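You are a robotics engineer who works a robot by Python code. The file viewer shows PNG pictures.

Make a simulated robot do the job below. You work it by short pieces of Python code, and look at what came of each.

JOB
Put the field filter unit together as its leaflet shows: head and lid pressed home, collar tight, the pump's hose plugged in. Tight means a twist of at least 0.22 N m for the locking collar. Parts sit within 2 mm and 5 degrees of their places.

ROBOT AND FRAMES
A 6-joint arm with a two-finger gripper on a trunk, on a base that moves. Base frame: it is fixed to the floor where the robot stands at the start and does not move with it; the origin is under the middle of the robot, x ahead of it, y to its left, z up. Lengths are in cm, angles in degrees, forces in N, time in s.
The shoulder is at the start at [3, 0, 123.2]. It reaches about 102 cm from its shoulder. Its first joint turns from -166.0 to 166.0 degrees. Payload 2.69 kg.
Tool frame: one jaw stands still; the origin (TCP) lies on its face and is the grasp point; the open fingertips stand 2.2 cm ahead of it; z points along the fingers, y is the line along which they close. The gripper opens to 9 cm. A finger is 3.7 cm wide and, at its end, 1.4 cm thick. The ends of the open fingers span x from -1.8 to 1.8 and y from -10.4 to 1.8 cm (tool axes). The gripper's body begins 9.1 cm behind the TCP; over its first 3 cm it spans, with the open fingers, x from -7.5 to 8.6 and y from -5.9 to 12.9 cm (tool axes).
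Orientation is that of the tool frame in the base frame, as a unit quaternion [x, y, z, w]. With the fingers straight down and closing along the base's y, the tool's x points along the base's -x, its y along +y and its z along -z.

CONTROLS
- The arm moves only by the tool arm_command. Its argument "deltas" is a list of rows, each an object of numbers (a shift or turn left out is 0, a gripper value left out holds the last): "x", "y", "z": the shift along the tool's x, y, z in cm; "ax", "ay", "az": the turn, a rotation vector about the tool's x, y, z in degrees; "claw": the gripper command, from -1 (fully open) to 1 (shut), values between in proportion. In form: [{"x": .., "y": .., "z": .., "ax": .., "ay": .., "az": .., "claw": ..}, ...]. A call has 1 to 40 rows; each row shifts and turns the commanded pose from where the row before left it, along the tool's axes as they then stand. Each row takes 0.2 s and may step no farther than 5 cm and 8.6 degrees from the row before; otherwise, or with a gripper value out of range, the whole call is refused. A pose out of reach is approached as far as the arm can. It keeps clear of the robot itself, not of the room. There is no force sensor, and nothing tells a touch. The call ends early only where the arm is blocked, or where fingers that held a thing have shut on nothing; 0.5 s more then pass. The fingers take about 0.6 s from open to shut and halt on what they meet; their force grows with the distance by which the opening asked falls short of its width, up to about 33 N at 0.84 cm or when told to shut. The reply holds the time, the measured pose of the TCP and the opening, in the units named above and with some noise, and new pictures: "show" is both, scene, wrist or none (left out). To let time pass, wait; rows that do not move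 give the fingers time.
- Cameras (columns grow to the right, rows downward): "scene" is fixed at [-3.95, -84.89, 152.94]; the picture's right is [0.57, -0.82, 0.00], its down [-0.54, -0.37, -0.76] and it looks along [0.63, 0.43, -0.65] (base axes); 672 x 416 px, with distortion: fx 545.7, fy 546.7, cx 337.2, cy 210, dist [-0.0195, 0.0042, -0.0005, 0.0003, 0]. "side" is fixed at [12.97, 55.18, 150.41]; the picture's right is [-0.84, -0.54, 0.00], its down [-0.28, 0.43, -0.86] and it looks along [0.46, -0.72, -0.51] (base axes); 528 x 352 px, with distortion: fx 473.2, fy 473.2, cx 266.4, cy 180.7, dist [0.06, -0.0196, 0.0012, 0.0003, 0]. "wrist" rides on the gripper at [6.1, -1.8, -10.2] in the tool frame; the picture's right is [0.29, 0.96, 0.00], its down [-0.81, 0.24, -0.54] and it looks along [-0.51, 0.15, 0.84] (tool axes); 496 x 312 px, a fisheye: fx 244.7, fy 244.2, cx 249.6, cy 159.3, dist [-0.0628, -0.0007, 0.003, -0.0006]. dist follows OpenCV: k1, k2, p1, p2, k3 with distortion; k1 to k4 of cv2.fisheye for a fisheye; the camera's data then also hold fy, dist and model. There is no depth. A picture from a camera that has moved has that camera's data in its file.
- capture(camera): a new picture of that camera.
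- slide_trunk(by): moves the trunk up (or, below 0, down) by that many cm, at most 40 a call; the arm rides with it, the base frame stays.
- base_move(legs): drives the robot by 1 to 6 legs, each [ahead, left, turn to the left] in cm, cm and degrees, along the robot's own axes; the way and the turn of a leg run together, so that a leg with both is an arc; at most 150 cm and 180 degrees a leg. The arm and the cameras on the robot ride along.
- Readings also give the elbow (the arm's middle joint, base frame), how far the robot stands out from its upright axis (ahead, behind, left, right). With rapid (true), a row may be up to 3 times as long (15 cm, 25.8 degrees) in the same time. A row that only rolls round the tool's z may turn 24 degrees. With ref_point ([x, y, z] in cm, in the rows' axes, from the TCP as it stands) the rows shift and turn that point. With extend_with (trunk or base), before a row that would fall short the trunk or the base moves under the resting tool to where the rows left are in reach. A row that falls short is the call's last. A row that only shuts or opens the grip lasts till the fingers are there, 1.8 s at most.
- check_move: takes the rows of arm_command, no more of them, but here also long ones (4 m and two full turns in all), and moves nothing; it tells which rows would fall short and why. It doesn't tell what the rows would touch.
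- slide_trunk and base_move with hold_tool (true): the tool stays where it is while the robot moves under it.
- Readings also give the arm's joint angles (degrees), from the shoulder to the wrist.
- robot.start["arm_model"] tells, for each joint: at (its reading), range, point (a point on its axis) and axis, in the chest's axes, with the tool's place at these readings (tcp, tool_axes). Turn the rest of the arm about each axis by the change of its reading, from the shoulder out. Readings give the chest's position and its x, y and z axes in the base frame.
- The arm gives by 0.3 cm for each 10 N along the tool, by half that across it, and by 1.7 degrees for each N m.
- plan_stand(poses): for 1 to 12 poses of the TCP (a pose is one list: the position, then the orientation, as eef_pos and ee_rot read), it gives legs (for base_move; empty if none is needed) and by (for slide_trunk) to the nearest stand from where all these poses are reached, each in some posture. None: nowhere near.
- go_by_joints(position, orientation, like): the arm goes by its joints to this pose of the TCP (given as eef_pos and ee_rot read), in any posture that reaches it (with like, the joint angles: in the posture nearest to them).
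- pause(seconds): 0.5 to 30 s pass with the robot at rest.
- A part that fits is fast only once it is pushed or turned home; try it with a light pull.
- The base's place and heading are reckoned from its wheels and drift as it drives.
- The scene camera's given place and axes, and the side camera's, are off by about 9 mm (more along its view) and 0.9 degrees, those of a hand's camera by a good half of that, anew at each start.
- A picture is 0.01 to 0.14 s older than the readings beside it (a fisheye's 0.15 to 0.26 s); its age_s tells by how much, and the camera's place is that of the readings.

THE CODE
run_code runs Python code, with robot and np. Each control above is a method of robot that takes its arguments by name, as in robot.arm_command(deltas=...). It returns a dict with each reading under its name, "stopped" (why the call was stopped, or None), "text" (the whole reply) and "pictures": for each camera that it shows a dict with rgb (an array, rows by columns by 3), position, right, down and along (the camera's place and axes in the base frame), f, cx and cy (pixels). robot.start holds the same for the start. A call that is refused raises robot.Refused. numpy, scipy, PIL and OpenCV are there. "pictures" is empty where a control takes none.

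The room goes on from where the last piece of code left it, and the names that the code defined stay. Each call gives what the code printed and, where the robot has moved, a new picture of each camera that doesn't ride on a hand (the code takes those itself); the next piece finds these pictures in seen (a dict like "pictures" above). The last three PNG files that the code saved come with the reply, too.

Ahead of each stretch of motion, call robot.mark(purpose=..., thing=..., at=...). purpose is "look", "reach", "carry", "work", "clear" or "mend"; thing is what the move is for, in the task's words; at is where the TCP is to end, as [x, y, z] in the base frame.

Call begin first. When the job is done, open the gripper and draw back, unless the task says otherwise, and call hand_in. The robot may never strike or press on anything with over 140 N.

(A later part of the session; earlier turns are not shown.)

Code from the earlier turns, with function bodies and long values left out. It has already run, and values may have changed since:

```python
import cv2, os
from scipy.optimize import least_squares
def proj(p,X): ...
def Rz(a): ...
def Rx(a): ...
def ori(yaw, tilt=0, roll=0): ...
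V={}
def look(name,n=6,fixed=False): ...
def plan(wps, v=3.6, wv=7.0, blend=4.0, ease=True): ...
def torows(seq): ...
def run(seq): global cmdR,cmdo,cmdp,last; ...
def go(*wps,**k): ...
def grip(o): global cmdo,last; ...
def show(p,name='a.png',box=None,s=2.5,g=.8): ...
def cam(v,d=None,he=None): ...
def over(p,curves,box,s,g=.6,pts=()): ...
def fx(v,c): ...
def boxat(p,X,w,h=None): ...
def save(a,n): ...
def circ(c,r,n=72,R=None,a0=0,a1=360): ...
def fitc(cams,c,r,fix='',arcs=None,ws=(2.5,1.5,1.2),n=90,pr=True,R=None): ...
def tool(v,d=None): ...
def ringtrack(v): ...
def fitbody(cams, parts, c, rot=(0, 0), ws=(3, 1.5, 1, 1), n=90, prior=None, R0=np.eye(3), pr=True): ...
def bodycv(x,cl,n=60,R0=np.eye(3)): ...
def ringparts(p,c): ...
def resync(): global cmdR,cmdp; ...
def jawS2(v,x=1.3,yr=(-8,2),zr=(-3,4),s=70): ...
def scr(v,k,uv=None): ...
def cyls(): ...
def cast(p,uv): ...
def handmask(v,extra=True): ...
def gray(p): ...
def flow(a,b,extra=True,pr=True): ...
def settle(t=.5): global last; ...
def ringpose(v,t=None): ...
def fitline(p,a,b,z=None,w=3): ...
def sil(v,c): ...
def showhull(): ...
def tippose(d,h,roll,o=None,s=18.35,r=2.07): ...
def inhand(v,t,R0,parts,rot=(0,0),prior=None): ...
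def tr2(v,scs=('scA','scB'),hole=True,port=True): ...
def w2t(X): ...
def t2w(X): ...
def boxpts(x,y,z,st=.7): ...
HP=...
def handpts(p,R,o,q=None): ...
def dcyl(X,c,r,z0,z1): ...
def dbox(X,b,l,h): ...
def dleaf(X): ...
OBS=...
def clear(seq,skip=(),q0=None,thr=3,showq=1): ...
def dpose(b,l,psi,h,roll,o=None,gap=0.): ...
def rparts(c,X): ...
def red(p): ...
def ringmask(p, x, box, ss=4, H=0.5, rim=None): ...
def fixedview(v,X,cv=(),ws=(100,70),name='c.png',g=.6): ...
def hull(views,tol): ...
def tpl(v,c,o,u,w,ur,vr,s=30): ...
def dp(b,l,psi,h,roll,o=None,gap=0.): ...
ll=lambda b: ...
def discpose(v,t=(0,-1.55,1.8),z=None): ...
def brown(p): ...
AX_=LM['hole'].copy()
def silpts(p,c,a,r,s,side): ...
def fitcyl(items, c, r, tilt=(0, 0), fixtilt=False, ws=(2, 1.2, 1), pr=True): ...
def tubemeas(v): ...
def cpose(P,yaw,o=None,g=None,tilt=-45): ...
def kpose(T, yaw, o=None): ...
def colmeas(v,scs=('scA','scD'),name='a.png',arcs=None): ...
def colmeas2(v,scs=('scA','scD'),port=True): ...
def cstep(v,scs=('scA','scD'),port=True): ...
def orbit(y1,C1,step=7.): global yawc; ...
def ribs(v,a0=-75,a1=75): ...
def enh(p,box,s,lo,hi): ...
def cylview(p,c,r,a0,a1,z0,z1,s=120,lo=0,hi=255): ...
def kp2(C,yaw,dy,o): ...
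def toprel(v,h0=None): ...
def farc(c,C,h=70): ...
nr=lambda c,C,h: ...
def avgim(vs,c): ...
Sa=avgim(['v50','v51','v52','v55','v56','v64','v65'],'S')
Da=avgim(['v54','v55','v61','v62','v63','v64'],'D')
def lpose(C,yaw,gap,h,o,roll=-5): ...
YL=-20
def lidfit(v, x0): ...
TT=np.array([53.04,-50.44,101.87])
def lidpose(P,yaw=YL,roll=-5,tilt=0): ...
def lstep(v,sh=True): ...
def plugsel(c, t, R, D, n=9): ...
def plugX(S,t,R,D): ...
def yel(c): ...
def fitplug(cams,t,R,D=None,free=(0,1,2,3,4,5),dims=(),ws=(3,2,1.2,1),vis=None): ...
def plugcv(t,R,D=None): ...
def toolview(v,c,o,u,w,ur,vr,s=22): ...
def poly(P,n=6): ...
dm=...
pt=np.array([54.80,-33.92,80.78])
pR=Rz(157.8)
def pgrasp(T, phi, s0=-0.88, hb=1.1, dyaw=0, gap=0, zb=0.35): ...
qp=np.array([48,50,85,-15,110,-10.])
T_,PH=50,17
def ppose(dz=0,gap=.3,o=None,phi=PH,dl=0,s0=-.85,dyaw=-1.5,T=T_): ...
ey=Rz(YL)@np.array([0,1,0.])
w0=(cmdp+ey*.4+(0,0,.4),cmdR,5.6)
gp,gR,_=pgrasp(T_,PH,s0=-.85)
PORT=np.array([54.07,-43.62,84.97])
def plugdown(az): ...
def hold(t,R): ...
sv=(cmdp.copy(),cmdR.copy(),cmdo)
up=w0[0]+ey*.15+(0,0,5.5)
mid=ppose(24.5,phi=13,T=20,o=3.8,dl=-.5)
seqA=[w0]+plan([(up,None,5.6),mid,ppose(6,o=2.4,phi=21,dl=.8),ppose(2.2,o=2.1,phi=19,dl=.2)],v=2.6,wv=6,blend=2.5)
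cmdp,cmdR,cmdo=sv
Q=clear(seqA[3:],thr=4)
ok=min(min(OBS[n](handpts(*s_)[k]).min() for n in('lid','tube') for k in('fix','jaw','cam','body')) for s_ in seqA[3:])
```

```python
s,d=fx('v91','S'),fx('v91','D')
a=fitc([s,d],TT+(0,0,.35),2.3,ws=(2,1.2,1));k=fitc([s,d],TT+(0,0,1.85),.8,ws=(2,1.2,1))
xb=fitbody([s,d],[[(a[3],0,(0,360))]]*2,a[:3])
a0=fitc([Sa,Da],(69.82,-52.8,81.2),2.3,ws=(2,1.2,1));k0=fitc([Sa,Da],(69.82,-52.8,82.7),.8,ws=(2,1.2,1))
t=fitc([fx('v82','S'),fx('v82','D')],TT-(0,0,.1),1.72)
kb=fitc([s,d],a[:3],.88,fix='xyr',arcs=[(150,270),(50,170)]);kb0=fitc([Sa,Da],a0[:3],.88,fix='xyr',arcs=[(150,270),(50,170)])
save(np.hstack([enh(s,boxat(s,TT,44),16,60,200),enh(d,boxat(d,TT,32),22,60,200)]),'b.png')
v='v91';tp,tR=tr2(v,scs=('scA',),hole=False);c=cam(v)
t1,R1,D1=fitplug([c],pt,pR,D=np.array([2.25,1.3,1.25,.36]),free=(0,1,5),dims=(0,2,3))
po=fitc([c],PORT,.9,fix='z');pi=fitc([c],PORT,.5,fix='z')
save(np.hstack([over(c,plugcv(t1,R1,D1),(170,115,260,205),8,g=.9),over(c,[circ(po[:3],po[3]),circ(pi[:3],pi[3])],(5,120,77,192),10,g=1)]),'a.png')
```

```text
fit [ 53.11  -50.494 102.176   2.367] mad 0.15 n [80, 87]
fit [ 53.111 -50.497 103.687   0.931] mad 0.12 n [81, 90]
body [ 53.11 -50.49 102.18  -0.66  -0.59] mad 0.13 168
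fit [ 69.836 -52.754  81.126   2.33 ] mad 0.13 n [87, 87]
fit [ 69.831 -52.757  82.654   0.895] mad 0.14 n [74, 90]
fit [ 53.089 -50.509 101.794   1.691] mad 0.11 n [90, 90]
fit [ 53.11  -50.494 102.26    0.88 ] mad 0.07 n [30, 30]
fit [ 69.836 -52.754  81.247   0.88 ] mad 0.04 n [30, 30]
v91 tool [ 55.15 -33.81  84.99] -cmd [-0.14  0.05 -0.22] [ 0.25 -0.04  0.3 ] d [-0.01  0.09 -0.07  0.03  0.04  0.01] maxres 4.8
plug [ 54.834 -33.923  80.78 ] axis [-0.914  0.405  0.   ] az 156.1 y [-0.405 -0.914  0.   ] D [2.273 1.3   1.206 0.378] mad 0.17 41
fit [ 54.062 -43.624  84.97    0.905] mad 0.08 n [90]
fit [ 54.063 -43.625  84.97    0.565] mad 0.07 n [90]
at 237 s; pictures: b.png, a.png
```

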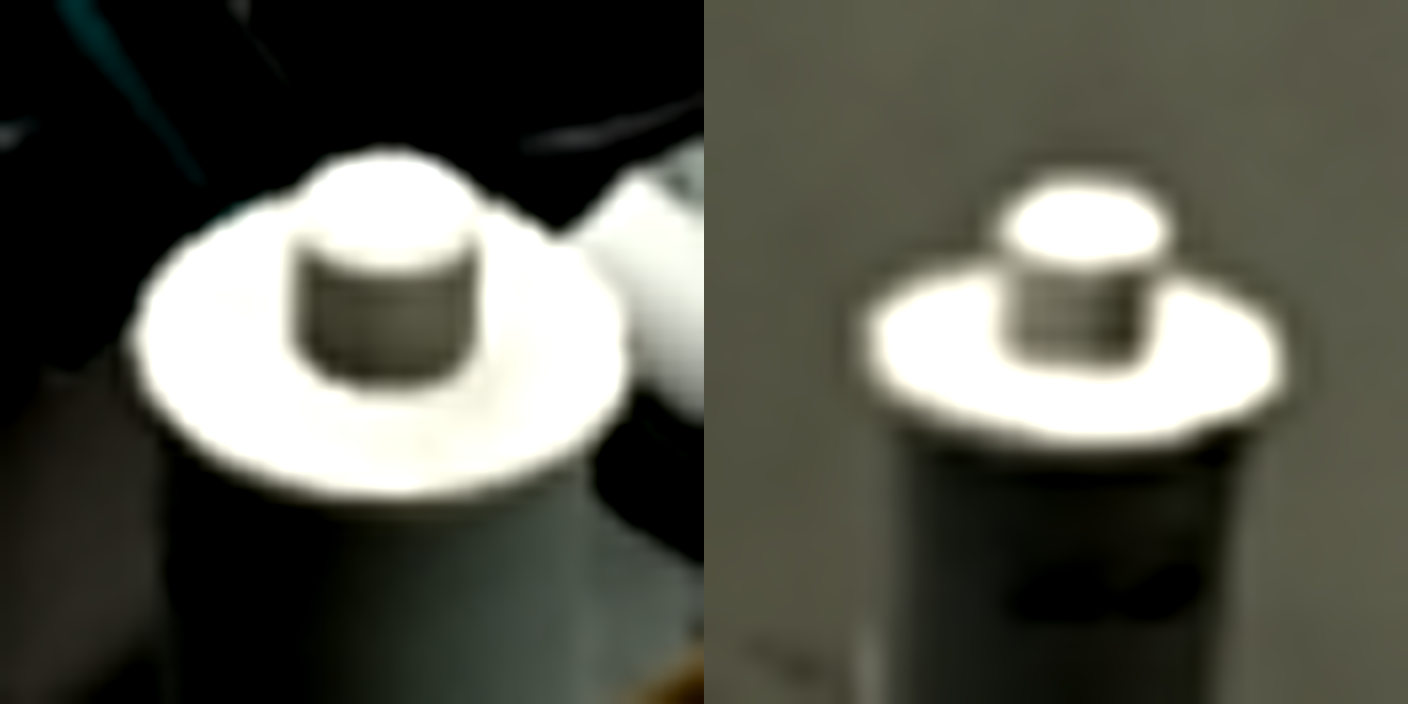

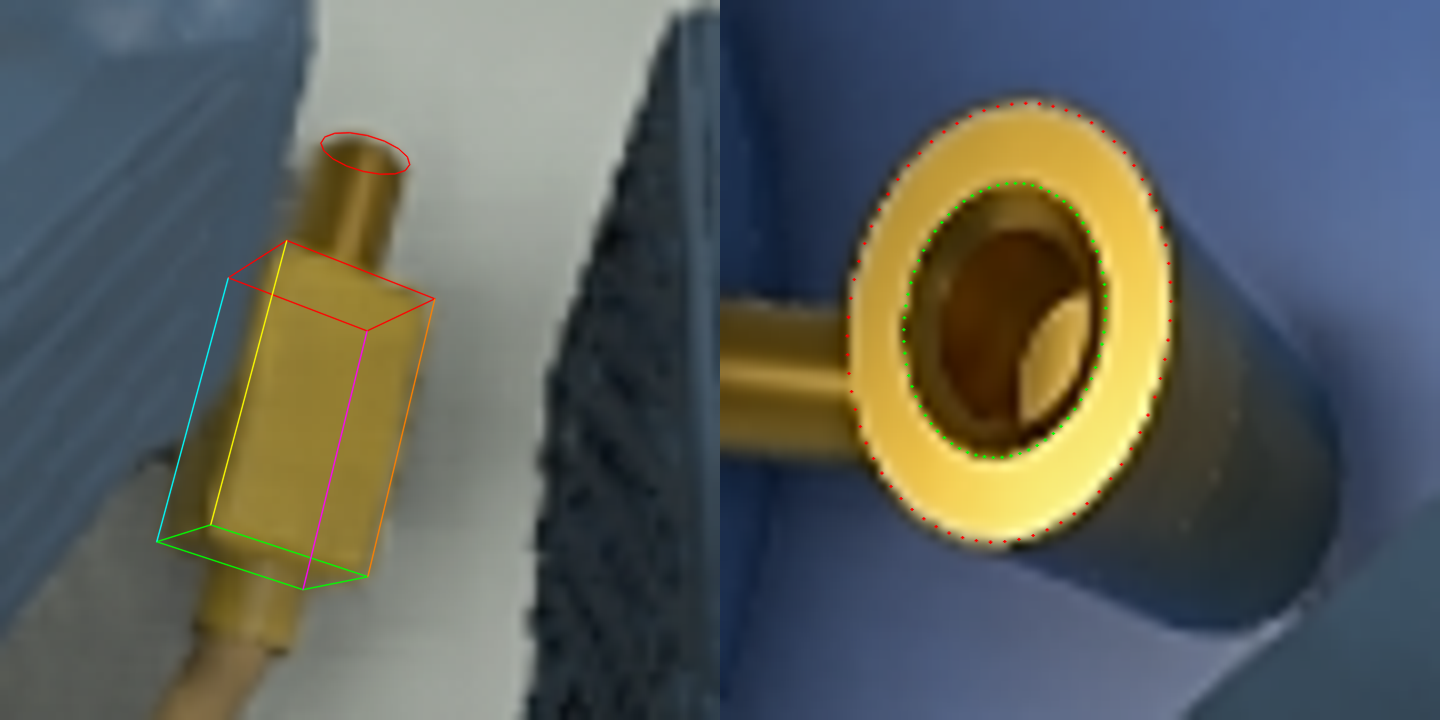

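```python
def sph(c,C,r):
    dv=np.array(C)-np.array(c['position']);dv/=np.linalg.norm(dv);a=np.cross(dv,[.3,.2,1]);a/=np.linalg.norm(a);b=np.cross(dv,a);A=np.linspace(0,2*np.pi,40);return C+r*(np.cos(A)[:,None]*a+np.sin(A)[:,None]*b)
def barc(o): y=-(o+.7);return np.array([0,y,-8.8+np.sqrt(9.7**2-(y+5.2)**2)])
def jawcv(v,c):
    tp,tR=tool(v);b=barc(V[v]['open'])
    return [sph(c,tp+tR@(b+(x,0,0)),.7) for x in(1.15,-1.15)]+[np.array([[1.5,0,0],[1.5,0,2.17],[-1.5,0,2.17],[-1.5,0,0]])@tR.T+tp]
print(barc(2.09),barc(1.25))
ims=[over(c,jawcv(v,c),(150,90,280,220),5.4,g=.9)]+[cv2.resize(over(q,jawcv(v,q),boxat(q,pt+(0,0,2.5),w),702/w,g=.7),(702,702)) for q,w in((s,54),(d,39))]
save(np.hstack(ims),'a.png')
```

```text
[ 0.    -2.79   0.596] [ 0.    -1.95   0.339]
at 237 s; pictures: none, as the robot has not moved
```

```python
save(np.hstack(ims),'c.png')
```

```text
at 237 s; pictures: none, as the robot has not moved
```

```python
save(ims[0],'a.png');save(np.hstack(ims[1:]),'b.png')
```

```text
at 237 s; pictures: a.png, b.png
```

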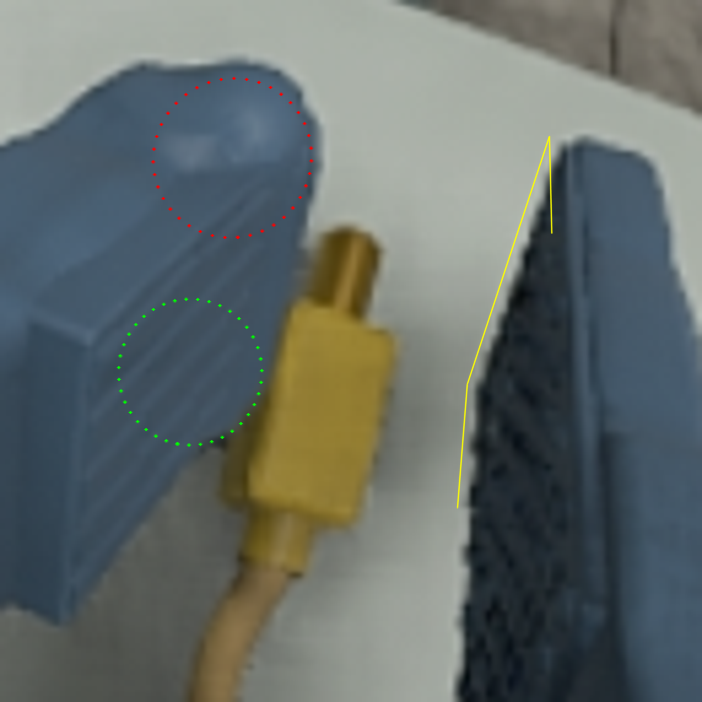

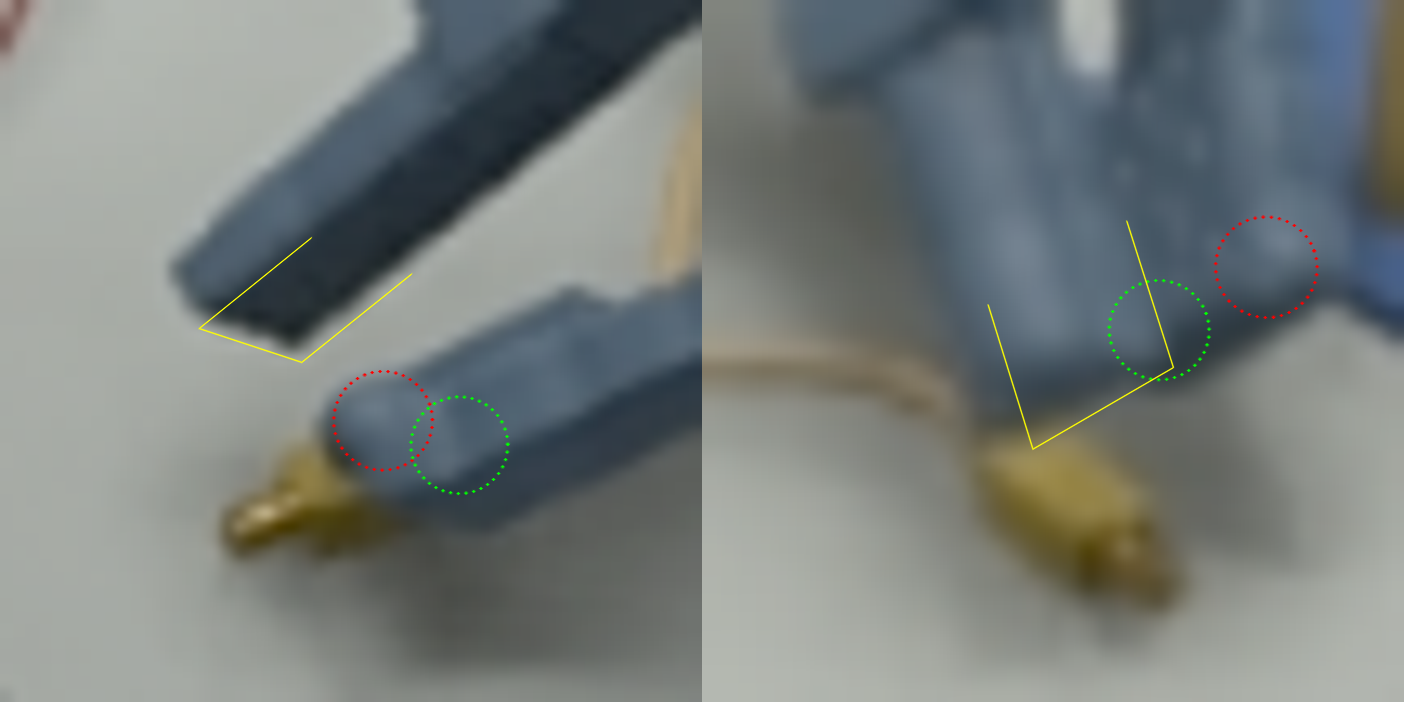

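```python
def pgrasp(T,phi,s0=-.82,hb=1.1,dyaw=0,gap=0,zb=.45):
    R=Rz(dyaw)@Rx(-phi)@ori(180,-T)
    n=R[:,1];E=np.array([s0,-.65,.65]);S=np.array([s0,1.35,hb-.65]);d=n@(E-S)+gap
    return S-R@np.array([-1.15,-d+.12,zb]),R,d-.7
pt=np.array([54.88,-33.95,80.78]);pR=Rz(157.0);PD=np.array([2.25,1.3,1.23,.38])
off=np.array([-.12,.1,-.15])
sh=lambda w:(w[0]-off,w[1],w[2])
seq=plan([sh(ppose(.7,gap=.25,o=2.1,phi=18,s0=-.82,dyaw=-1)),sh(ppose(.15,gap=.15,o=1.75,s0=-.82,dyaw=-1))],v=.7,blend=.2)
clear(seq,thr=2)
run(seq);settle();look('v92',8,fixed=True)
def pmeas(v,t0=None,R0=None,free=(0,1,5)):
    tp,tR=tr2(v,scs=('scA',),hole=False);c=cam(v);s,d=fx(v,'S'),fx(v,'D')
    b=barc(1.25)+(-1.15,.1,.1);n=tR[:,1]
    print('sphere when shut, plug frame',(pR.T@(tp+tR@b-pt)+(0,0,.65)).round(2),'gap',(n@(tp+tR@np.array([0,.12,0])-(pt+pR@np.array([-.8,-.65,.65])))).round(2))
    save(np.hstack([over(c,plugcv(pt,pR),(160,100,280,220),6,g=.8),over(c,[],(160,100,280,220),6,g=.8)]),'a.png')
    fixedview(v,pt+(0,0,1),ws=(54,39),name='b.png');fixedview(v,pt+(8,3,4),ws=(170,120))
pmeas('v92')
```

```text
n 5 close: {'att/batt': (1.1, 4), 'jaw/table': (0.18, 4), 'fix/table': (0.58, 4)}
  qend [ 30.  55.  96.   7.  81. -18.] min [ 30.  53.  96.   7.  81. -19.] max [ 30.  55.  97.   7.  83. -18.] maxstep [0. 1. 0. 0. 0. 1.]
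t 238.8 cmd [ 55.51 -34.02  83.23] eef-cmd [ 0.02 -0.01 -0.14] cam-cmd [-0.08 -0.1  -0.1 ] rot [-0.09 -0.    0.07] [-0.09 -0.11  0.18] open 1.76 q [29.9, 54.4, 0.0, 96.2, 6.5, 80.9, -17.8] chest [17.58, -17.33, 108.15]  
t 239.3 cmd [ 55.51 -34.02  83.23] eef-cmd [ 0.02 -0.01 -0.13] cam-cmd [-0.07 -0.1  -0.08] rot [-0.09 -0.    0.07] [-0.11 -0.14  0.21] open 1.76 q [29.9, 54.4, 0.0, 96.2, 6.5, 80.9, -17.8] chest [17.58, -17.32, 108.15]  
v92 tool [ 55.51 -33.97  83.04] -cmd [ 0.01  0.05 -0.19] [-0.03 -0.03  0.14] d [ 0.03  0.11 -0.09  0.07  0.04  0.  ] maxres 3.2
sphere when shut, plug frame [-0.97  1.21  1.26] gap 0.19
at 239 s; pictures: scene, side, a.png, b.png, c.png
```

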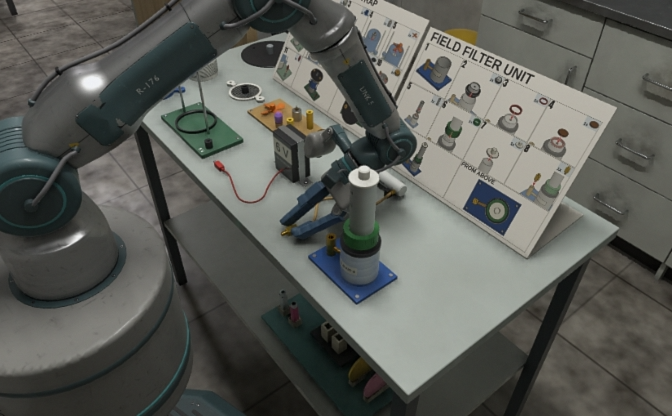

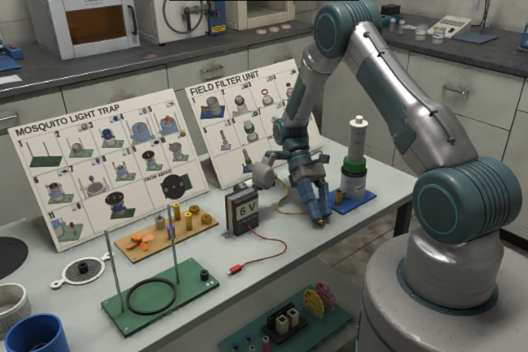

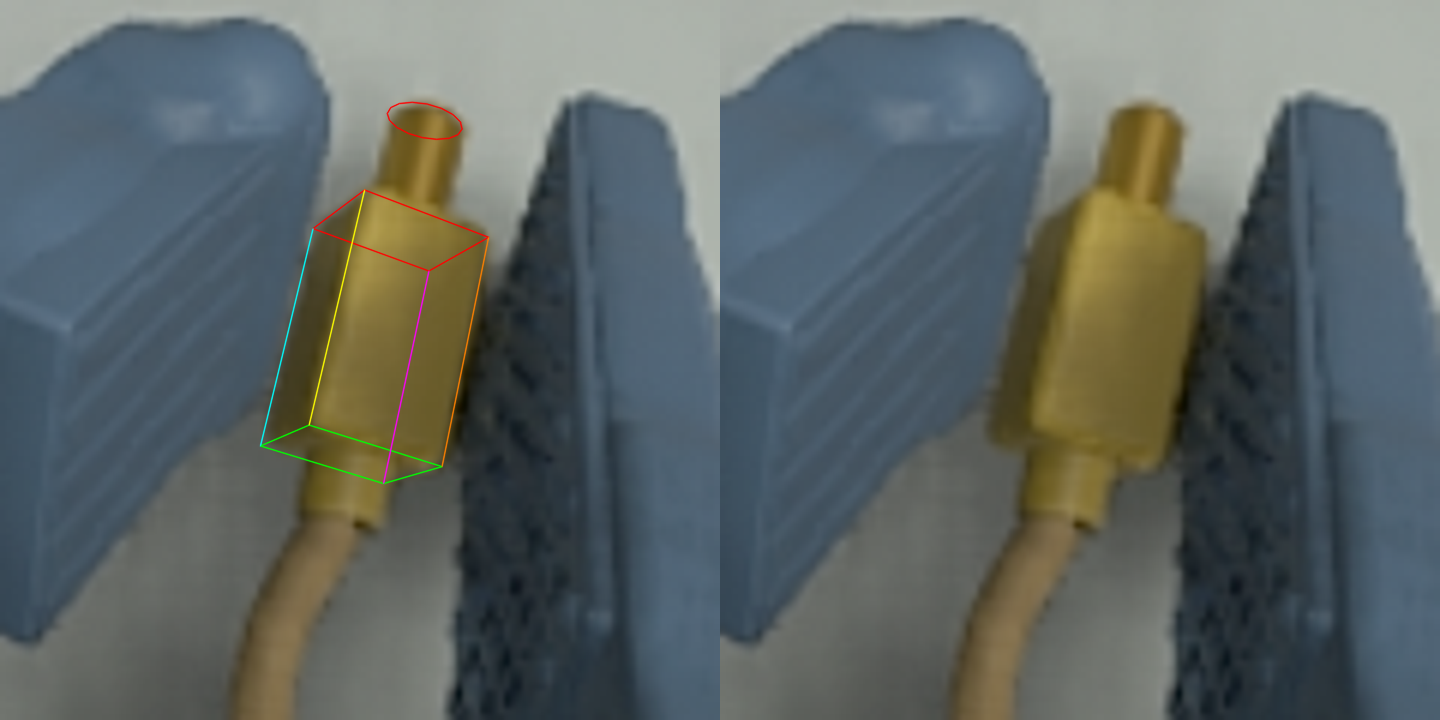

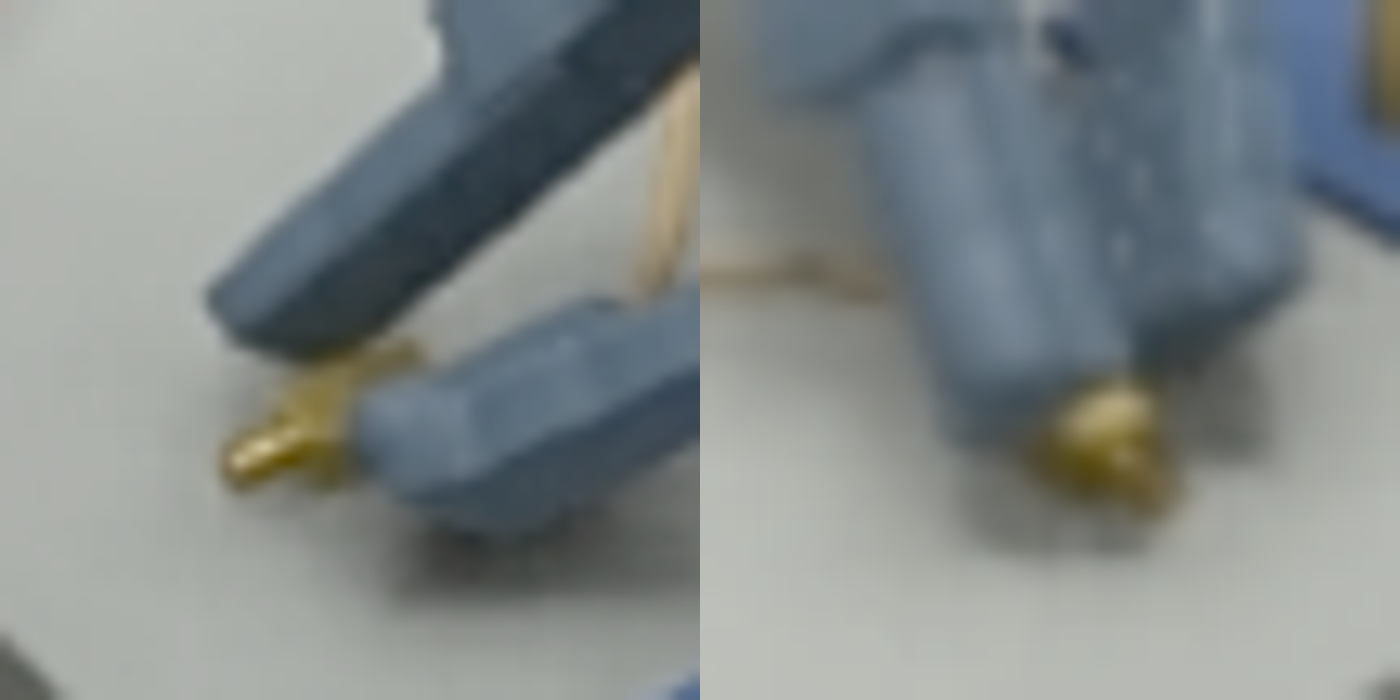

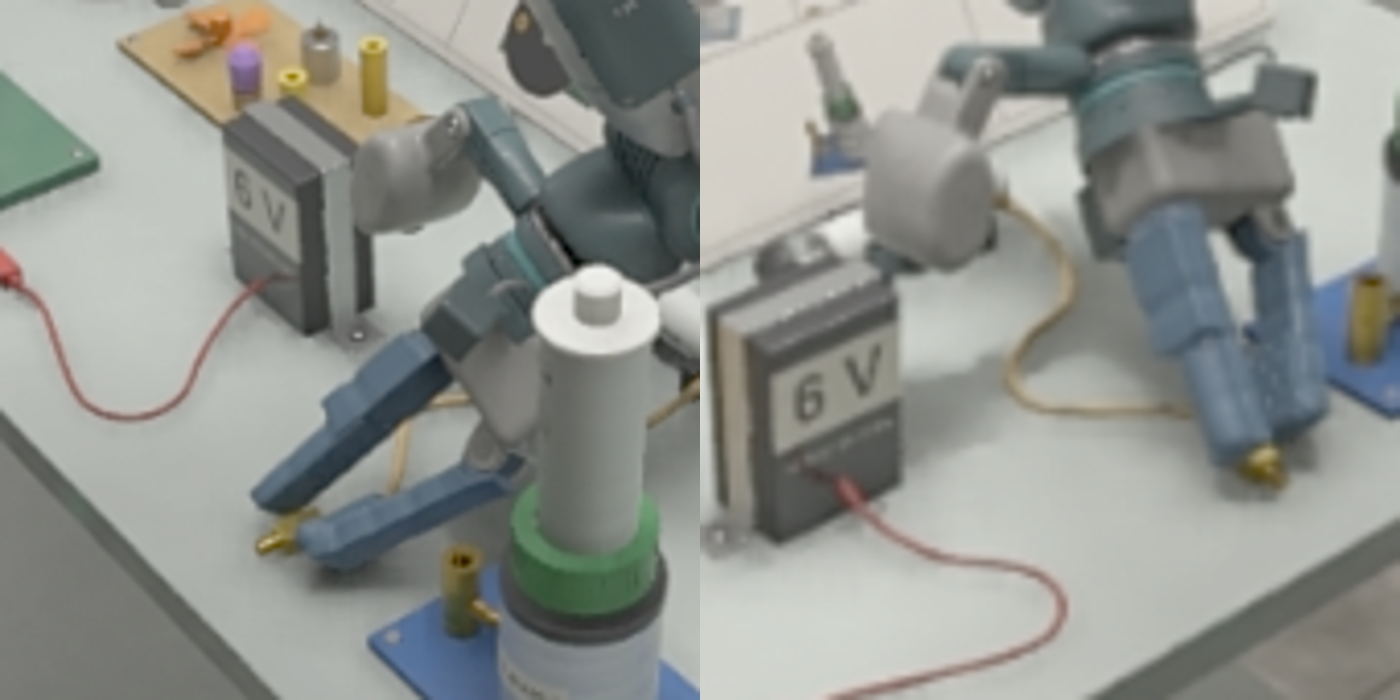

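```python
tg=cmdp+pR@np.array([.17,0.0,-.26])
run([((cmdp+tg)/2,cmdR,1.75),(tg,cmdR,1.75)]);settle();look('v93',6,fixed=True)
tp,tR=tr2('v93',scs=('scA',),hole=False);b=barc(1.25)+(-1.15,.1,.1);sp=pR.T@(tp+tR@b-pt)+(0,0,.65);print(sp)
if -.92<sp[0]<-.6 and .85<sp[2]<1.15:
    run([(cmdp,cmdR,1.4),(cmdp,cmdR,0.)]);settle();look('v94',8,fixed=True);pmeas('v94')
else: pmeas('v93')
```

```text
t 239.9 cmd [ 55.35 -33.95  82.97] eef-cmd [ 0.02  0.01 -0.05] cam-cmd [0.12 0.13 0.11] rot [-0.09 -0.    0.07] [-0.08 -0.11  0.09] open 1.76 q [29.9, 54.5, 0.0, 96.5, 6.5, 80.6, -17.8] chest [17.57, -17.33, 108.16]  
t 240.5 cmd [ 55.35 -33.95  82.97] eef-cmd [ 0.01  0.03 -0.06] cam-cmd [0.13 0.14 0.11] rot [-0.13 -0.15  0.06] [-0.13 -0.1   0.11] open 1.76 q [29.8, 54.4, 0.0, 96.5, 6.5, 80.5, -17.7] chest [17.57, -17.33, 108.15]  
v93 tool [ 55.4  -33.89  82.88] -cmd [ 0.05  0.06 -0.09] [-0.11 -0.08  0.11] d [-0.02 -0.03 -0.11  0.02  0.05  0.02] maxres 5.0
[-0.837  1.184  1.103]
t 241.3 cmd [ 55.35 -33.95  82.97] eef-cmd [ 0.01  0.04 -0.1 ] cam-cmd [ 0.17 -0.01 -0.01] rot [-0.03  0.07  0.2 ] [-0.02  0.11  0.12] open 1.28 q [29.8, 54.6, 0.0, 96.4, 6.5, 80.7, -17.7] chest [17.57, -17.32, 108.15]  
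t 241.8 cmd [ 55.35 -33.95  82.97] eef-cmd [ 0.01  0.04 -0.1 ] cam-cmd [ 0.17 -0.   -0.01] rot [-0.03  0.07  0.2 ] [-0.03  0.1   0.12] open 1.28 q [29.8, 54.6, 0.0, 96.3, 6.5, 80.7, -17.7] chest [17.57, -17.32, 108.15]  
v94 tool [ 55.38 -33.88  82.82] -cmd [ 0.03  0.07 -0.15] [-0.04  0.14  0.18] d [-0.06  0.05 -0.1  -0.01  0.05  0.03] maxres 2.6
sphere when shut, plug frame [-0.81  1.18  1.04] gap 0.14
at 242 s; pictures: scene, side, a.png, b.png, c.png
```

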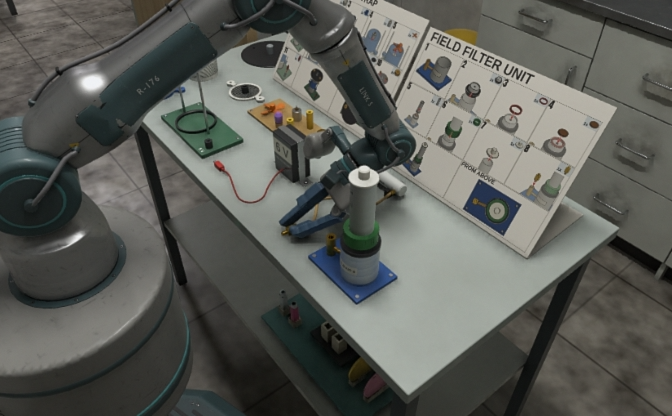

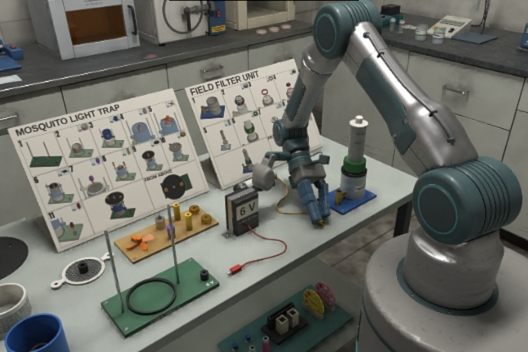

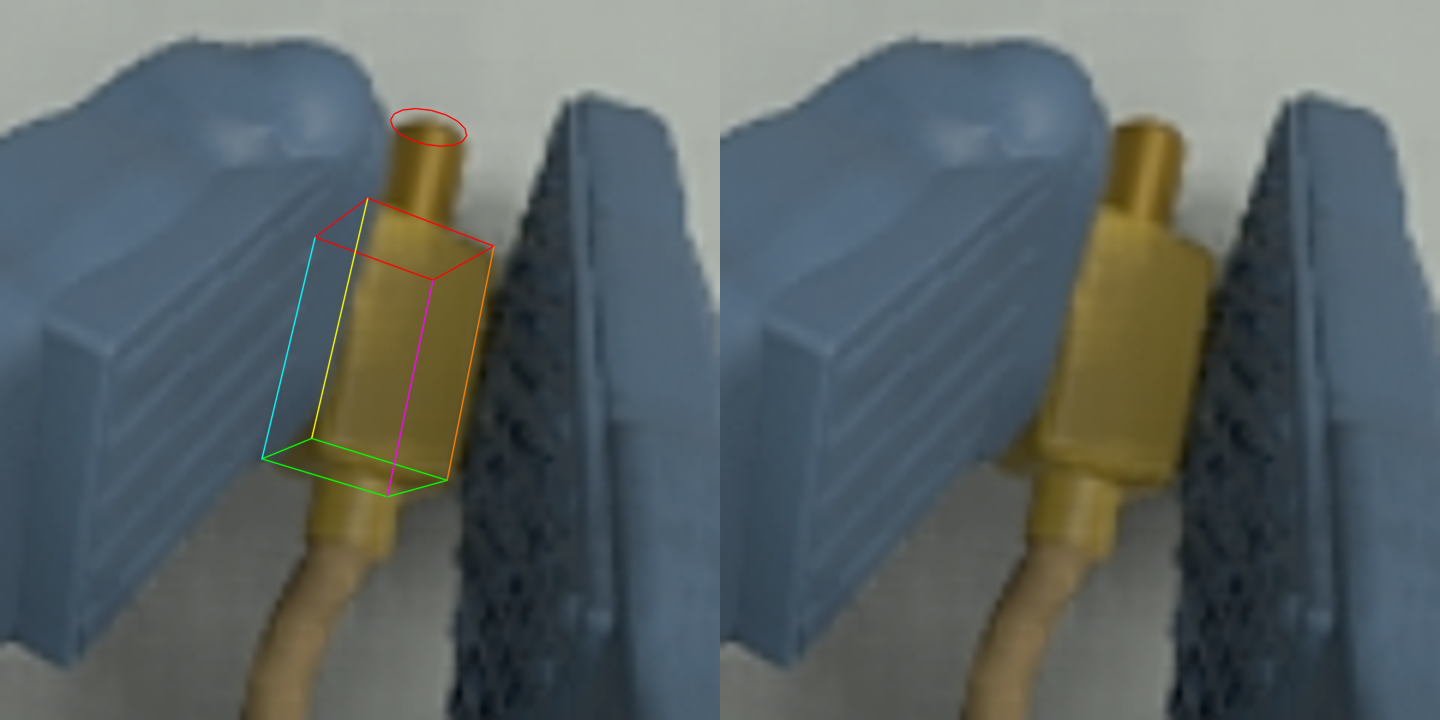

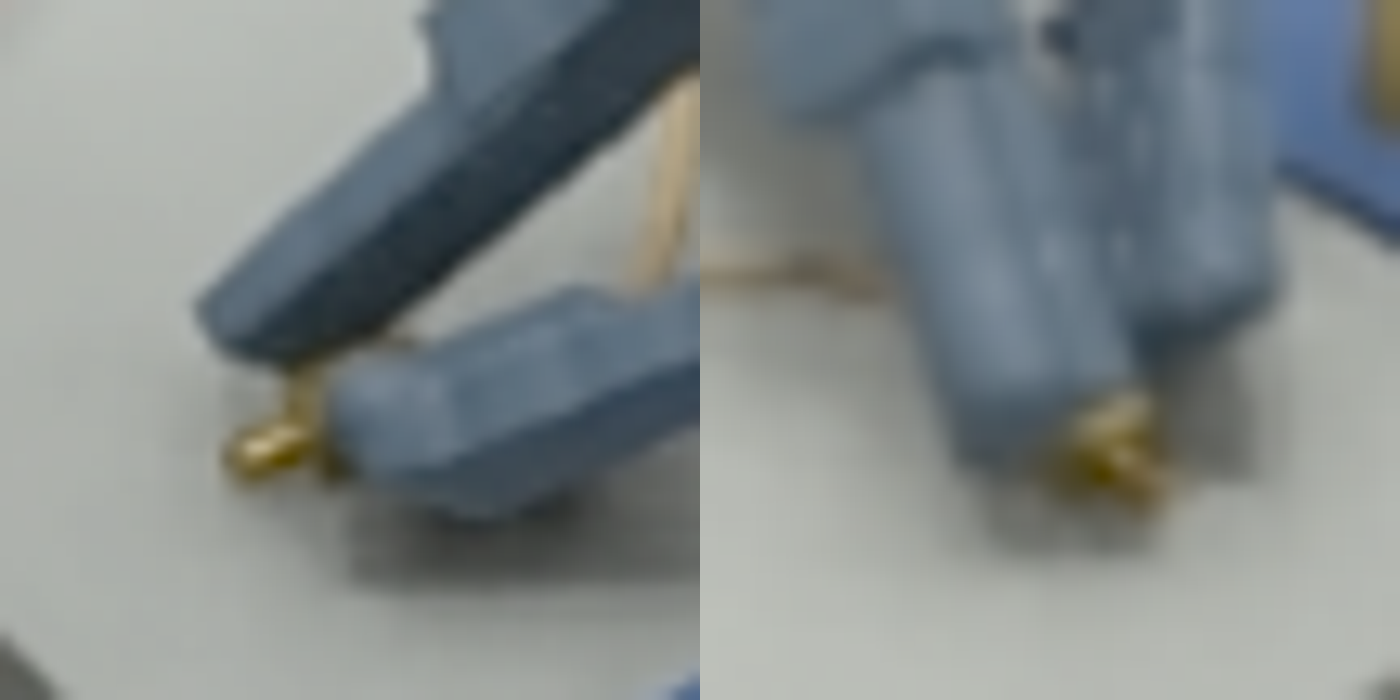

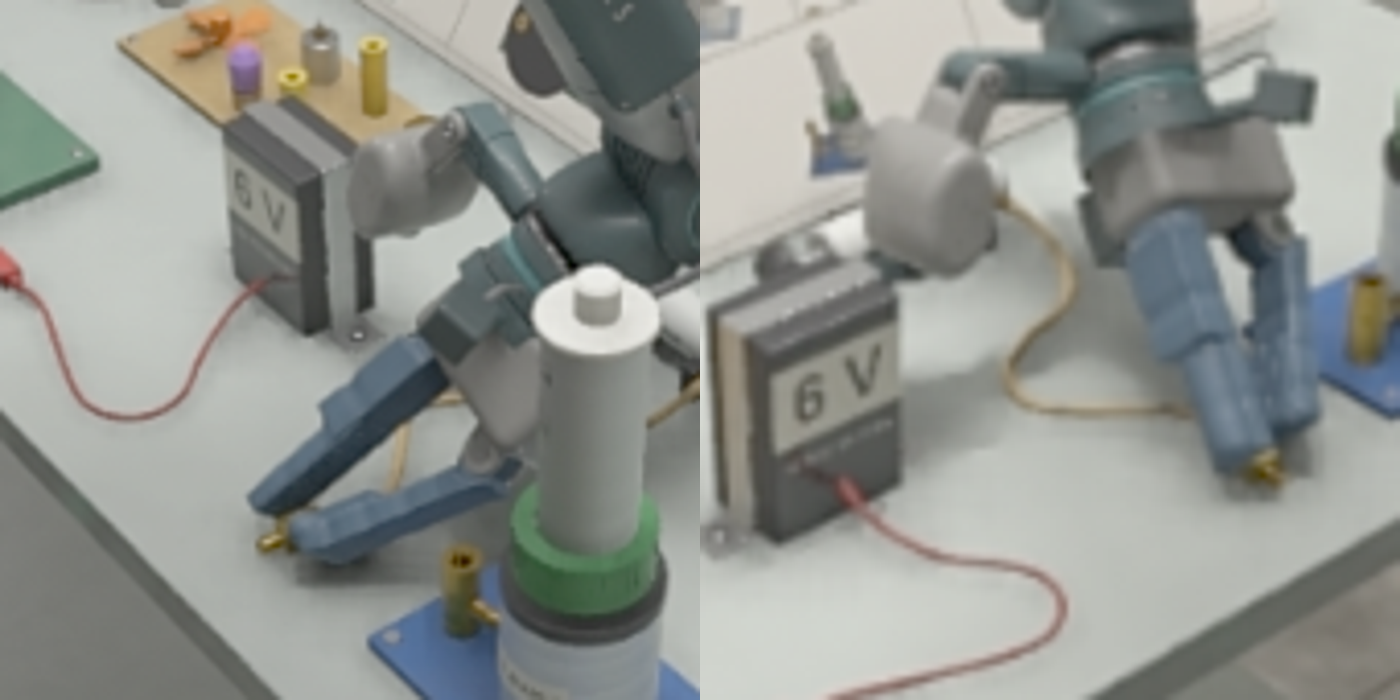

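```python
robot.mark(purpose='carry',thing="pump's hose plug",at=list(map(float,hold(PORT+(0,0,1.12),plugdown(73.15))[0])))
go((cmdp+pR@np.array([0,.6,4.0]),),v=1.4);look('v95',8,fixed=True)
save(np.hstack([over(cam(v),[],(160,100,280,220),6,g=.8) for v in('v94','v95')]),'a.png');fixedview('v95',pt+pR@np.array([0,.6,5.0]),ws=(54,39),name='b.png')
```

```text
t 243.2 cmd [ 55.12 -34.5   86.97] eef-cmd [-0.02  0.17 -0.1 ] cam-cmd [0.07 0.12 0.18] rot [-0.13  0.09  0.24] [-0.06  0.07  0.08] open 1.28 q [30.4, 50.0, 0.0, 97.6, 5.9, 84.0, -17.7] chest [17.57, -17.32, 108.15]
at 243 s; pictures: scene, side, a.png, b.png
```

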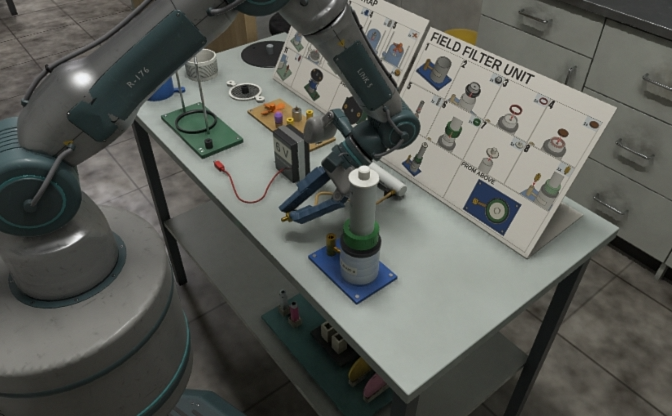

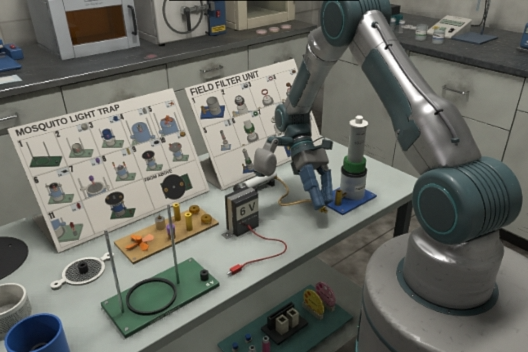

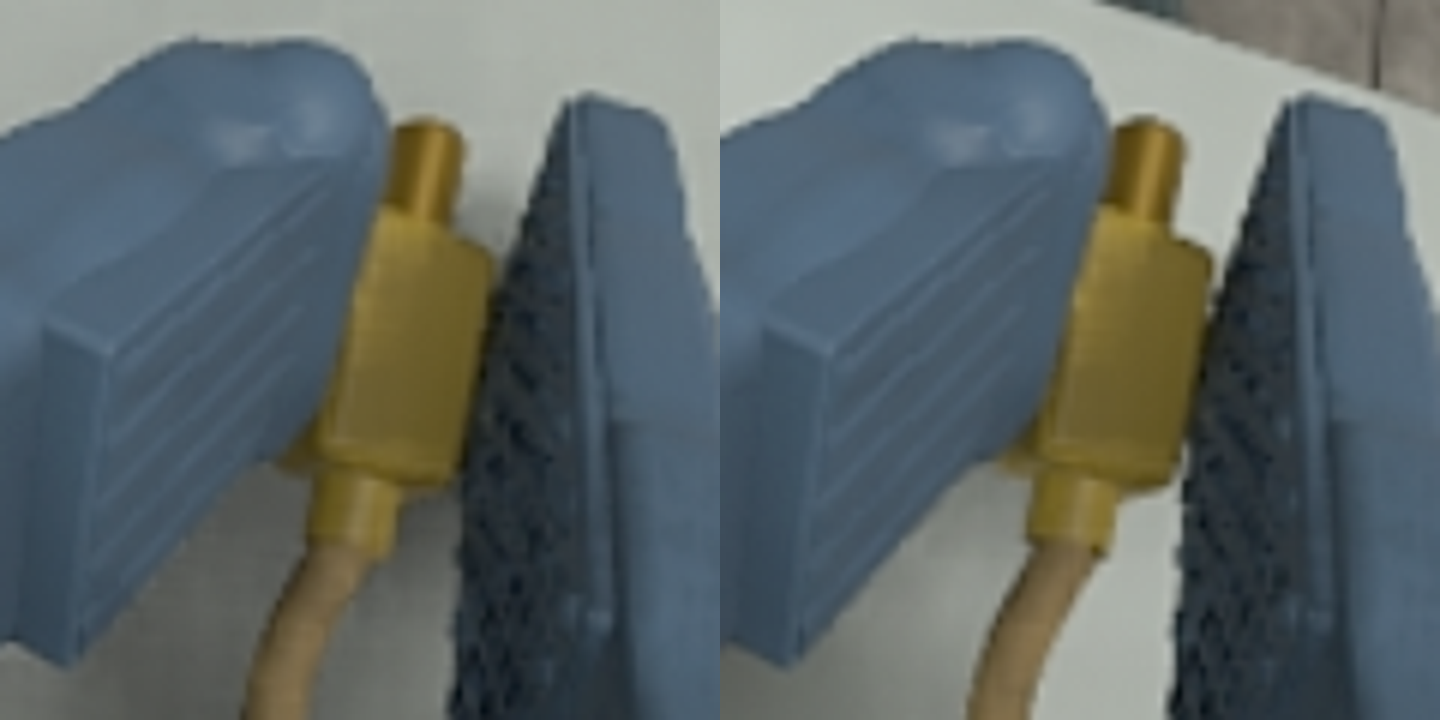

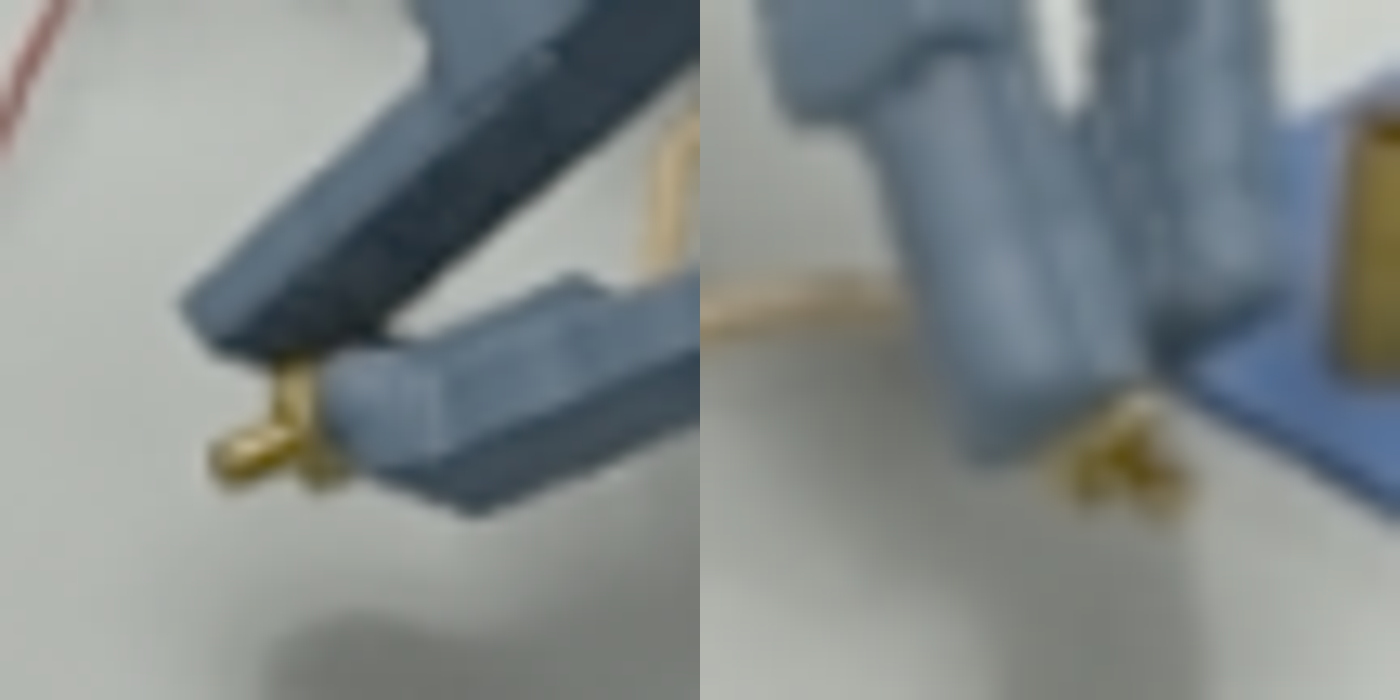

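```python
def visb(c,X):
    u=proj(c,X).astype(np.float32);f=c['f32'].astype(np.float32);bl=((f[...,2]-f[...,0])/(f.sum(2)+10)>.05).astype(np.uint8)
    bl=cv2.dilate(bl,np.ones((3,3),np.uint8),iterations=2 if c['model']=='fisheye' else 1)
    return cv2.remap(bl,u[None,:,0],u[None,:,1],cv2.INTER_NEAREST)[0]==0
def pover(v,t,R,ws=(100,36,26),name='a.png',extra=()):
    cs_=[cam(v),fx(v,'S'),fx(v,'D')]
    save(np.vstack([np.hstack([cv2.resize(over(c,cv_,boxat(c,t+R[:,0]*.6,w),520/w,.8),(520,520)) for c,w in zip(cs_,ws)]) for cv_ in(plugcv(t,R)+list(extra),[])]),name)
t3,R3,_=fitplug([cam('v93')],pt,pR,free=(0,1,5),vis=visb)
t4,R4,_=fitplug([cam('v94')],pt+pR@np.array([0,-.12,0]),Rz(159),free=(0,1,5),vis=visb,ws=(2,1.5,1,1))
# how the brass tip moved in the fixed cameras when the fingers shut
def tshift(a,b,X,w):
    u=proj(a,X)[0];g=lambda p:p['f32'].astype(np.float32)[...,2]
    Y,Xg=np.mgrid[-w:w+.1:.5,-w:w+.1:.5];m=np.hypot(Y,Xg)<=w
    sm=lambda p,d:cv2.remap(cv2.GaussianBlur(g(p),(0,0),.6),(Xg+u[0]+d[0]).astype(np.float32),(Y+u[1]+d[1]).astype(np.float32),cv2.INTER_CUBIC)[m]
    A=sm(a,(0,0));G=[(x,y) for x in np.arange(-2,2.01,.1) for y in np.arange(-2,2.01,.1)]
    d=max(G,key=lambda d:np.corrcoef(A,sm(b,d))[0,1]);return u+d,np.round(d,2)
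X0=t3+R3[:,0]*2.1;ob=[]
for k,w in(('S',3.5),('D',2.5)):
    u,dd=tshift(fx('v93',k),fx('v94',k),X0,w);print(k,dd);ob.append((fx('v94',k),u))
r=least_squares(lambda X:np.concatenate([proj(c,X)[0]-u for c,u in ob]),X0).x;print('tip moved',R3.T@(r-X0),'by wrist fit',R3.T@(t4+R4[:,0]*2.1-X0))
pover('v94',t4,R4)
```

```text
plug [ 54.836 -33.945  80.78 ] axis [-0.907  0.42   0.   ] az 155.1 y [-0.42  -0.907  0.   ] D [2.25 1.3  1.23 0.38] mad 0.27 38
plug [ 54.904 -33.957  80.78 ] axis [-0.913  0.409  0.   ] az 155.9 y [-0.409 -0.913  0.   ] D [2.25 1.3  1.23 0.38] mad 0.19 19
S [ 0.3 -0.3]
D [-0.4  0.1]
tip moved [-0.089 -0.072 -0.037] by wrist fit [-0.067  0.01   0.   ]
at 243 s; pictures: a.png
```

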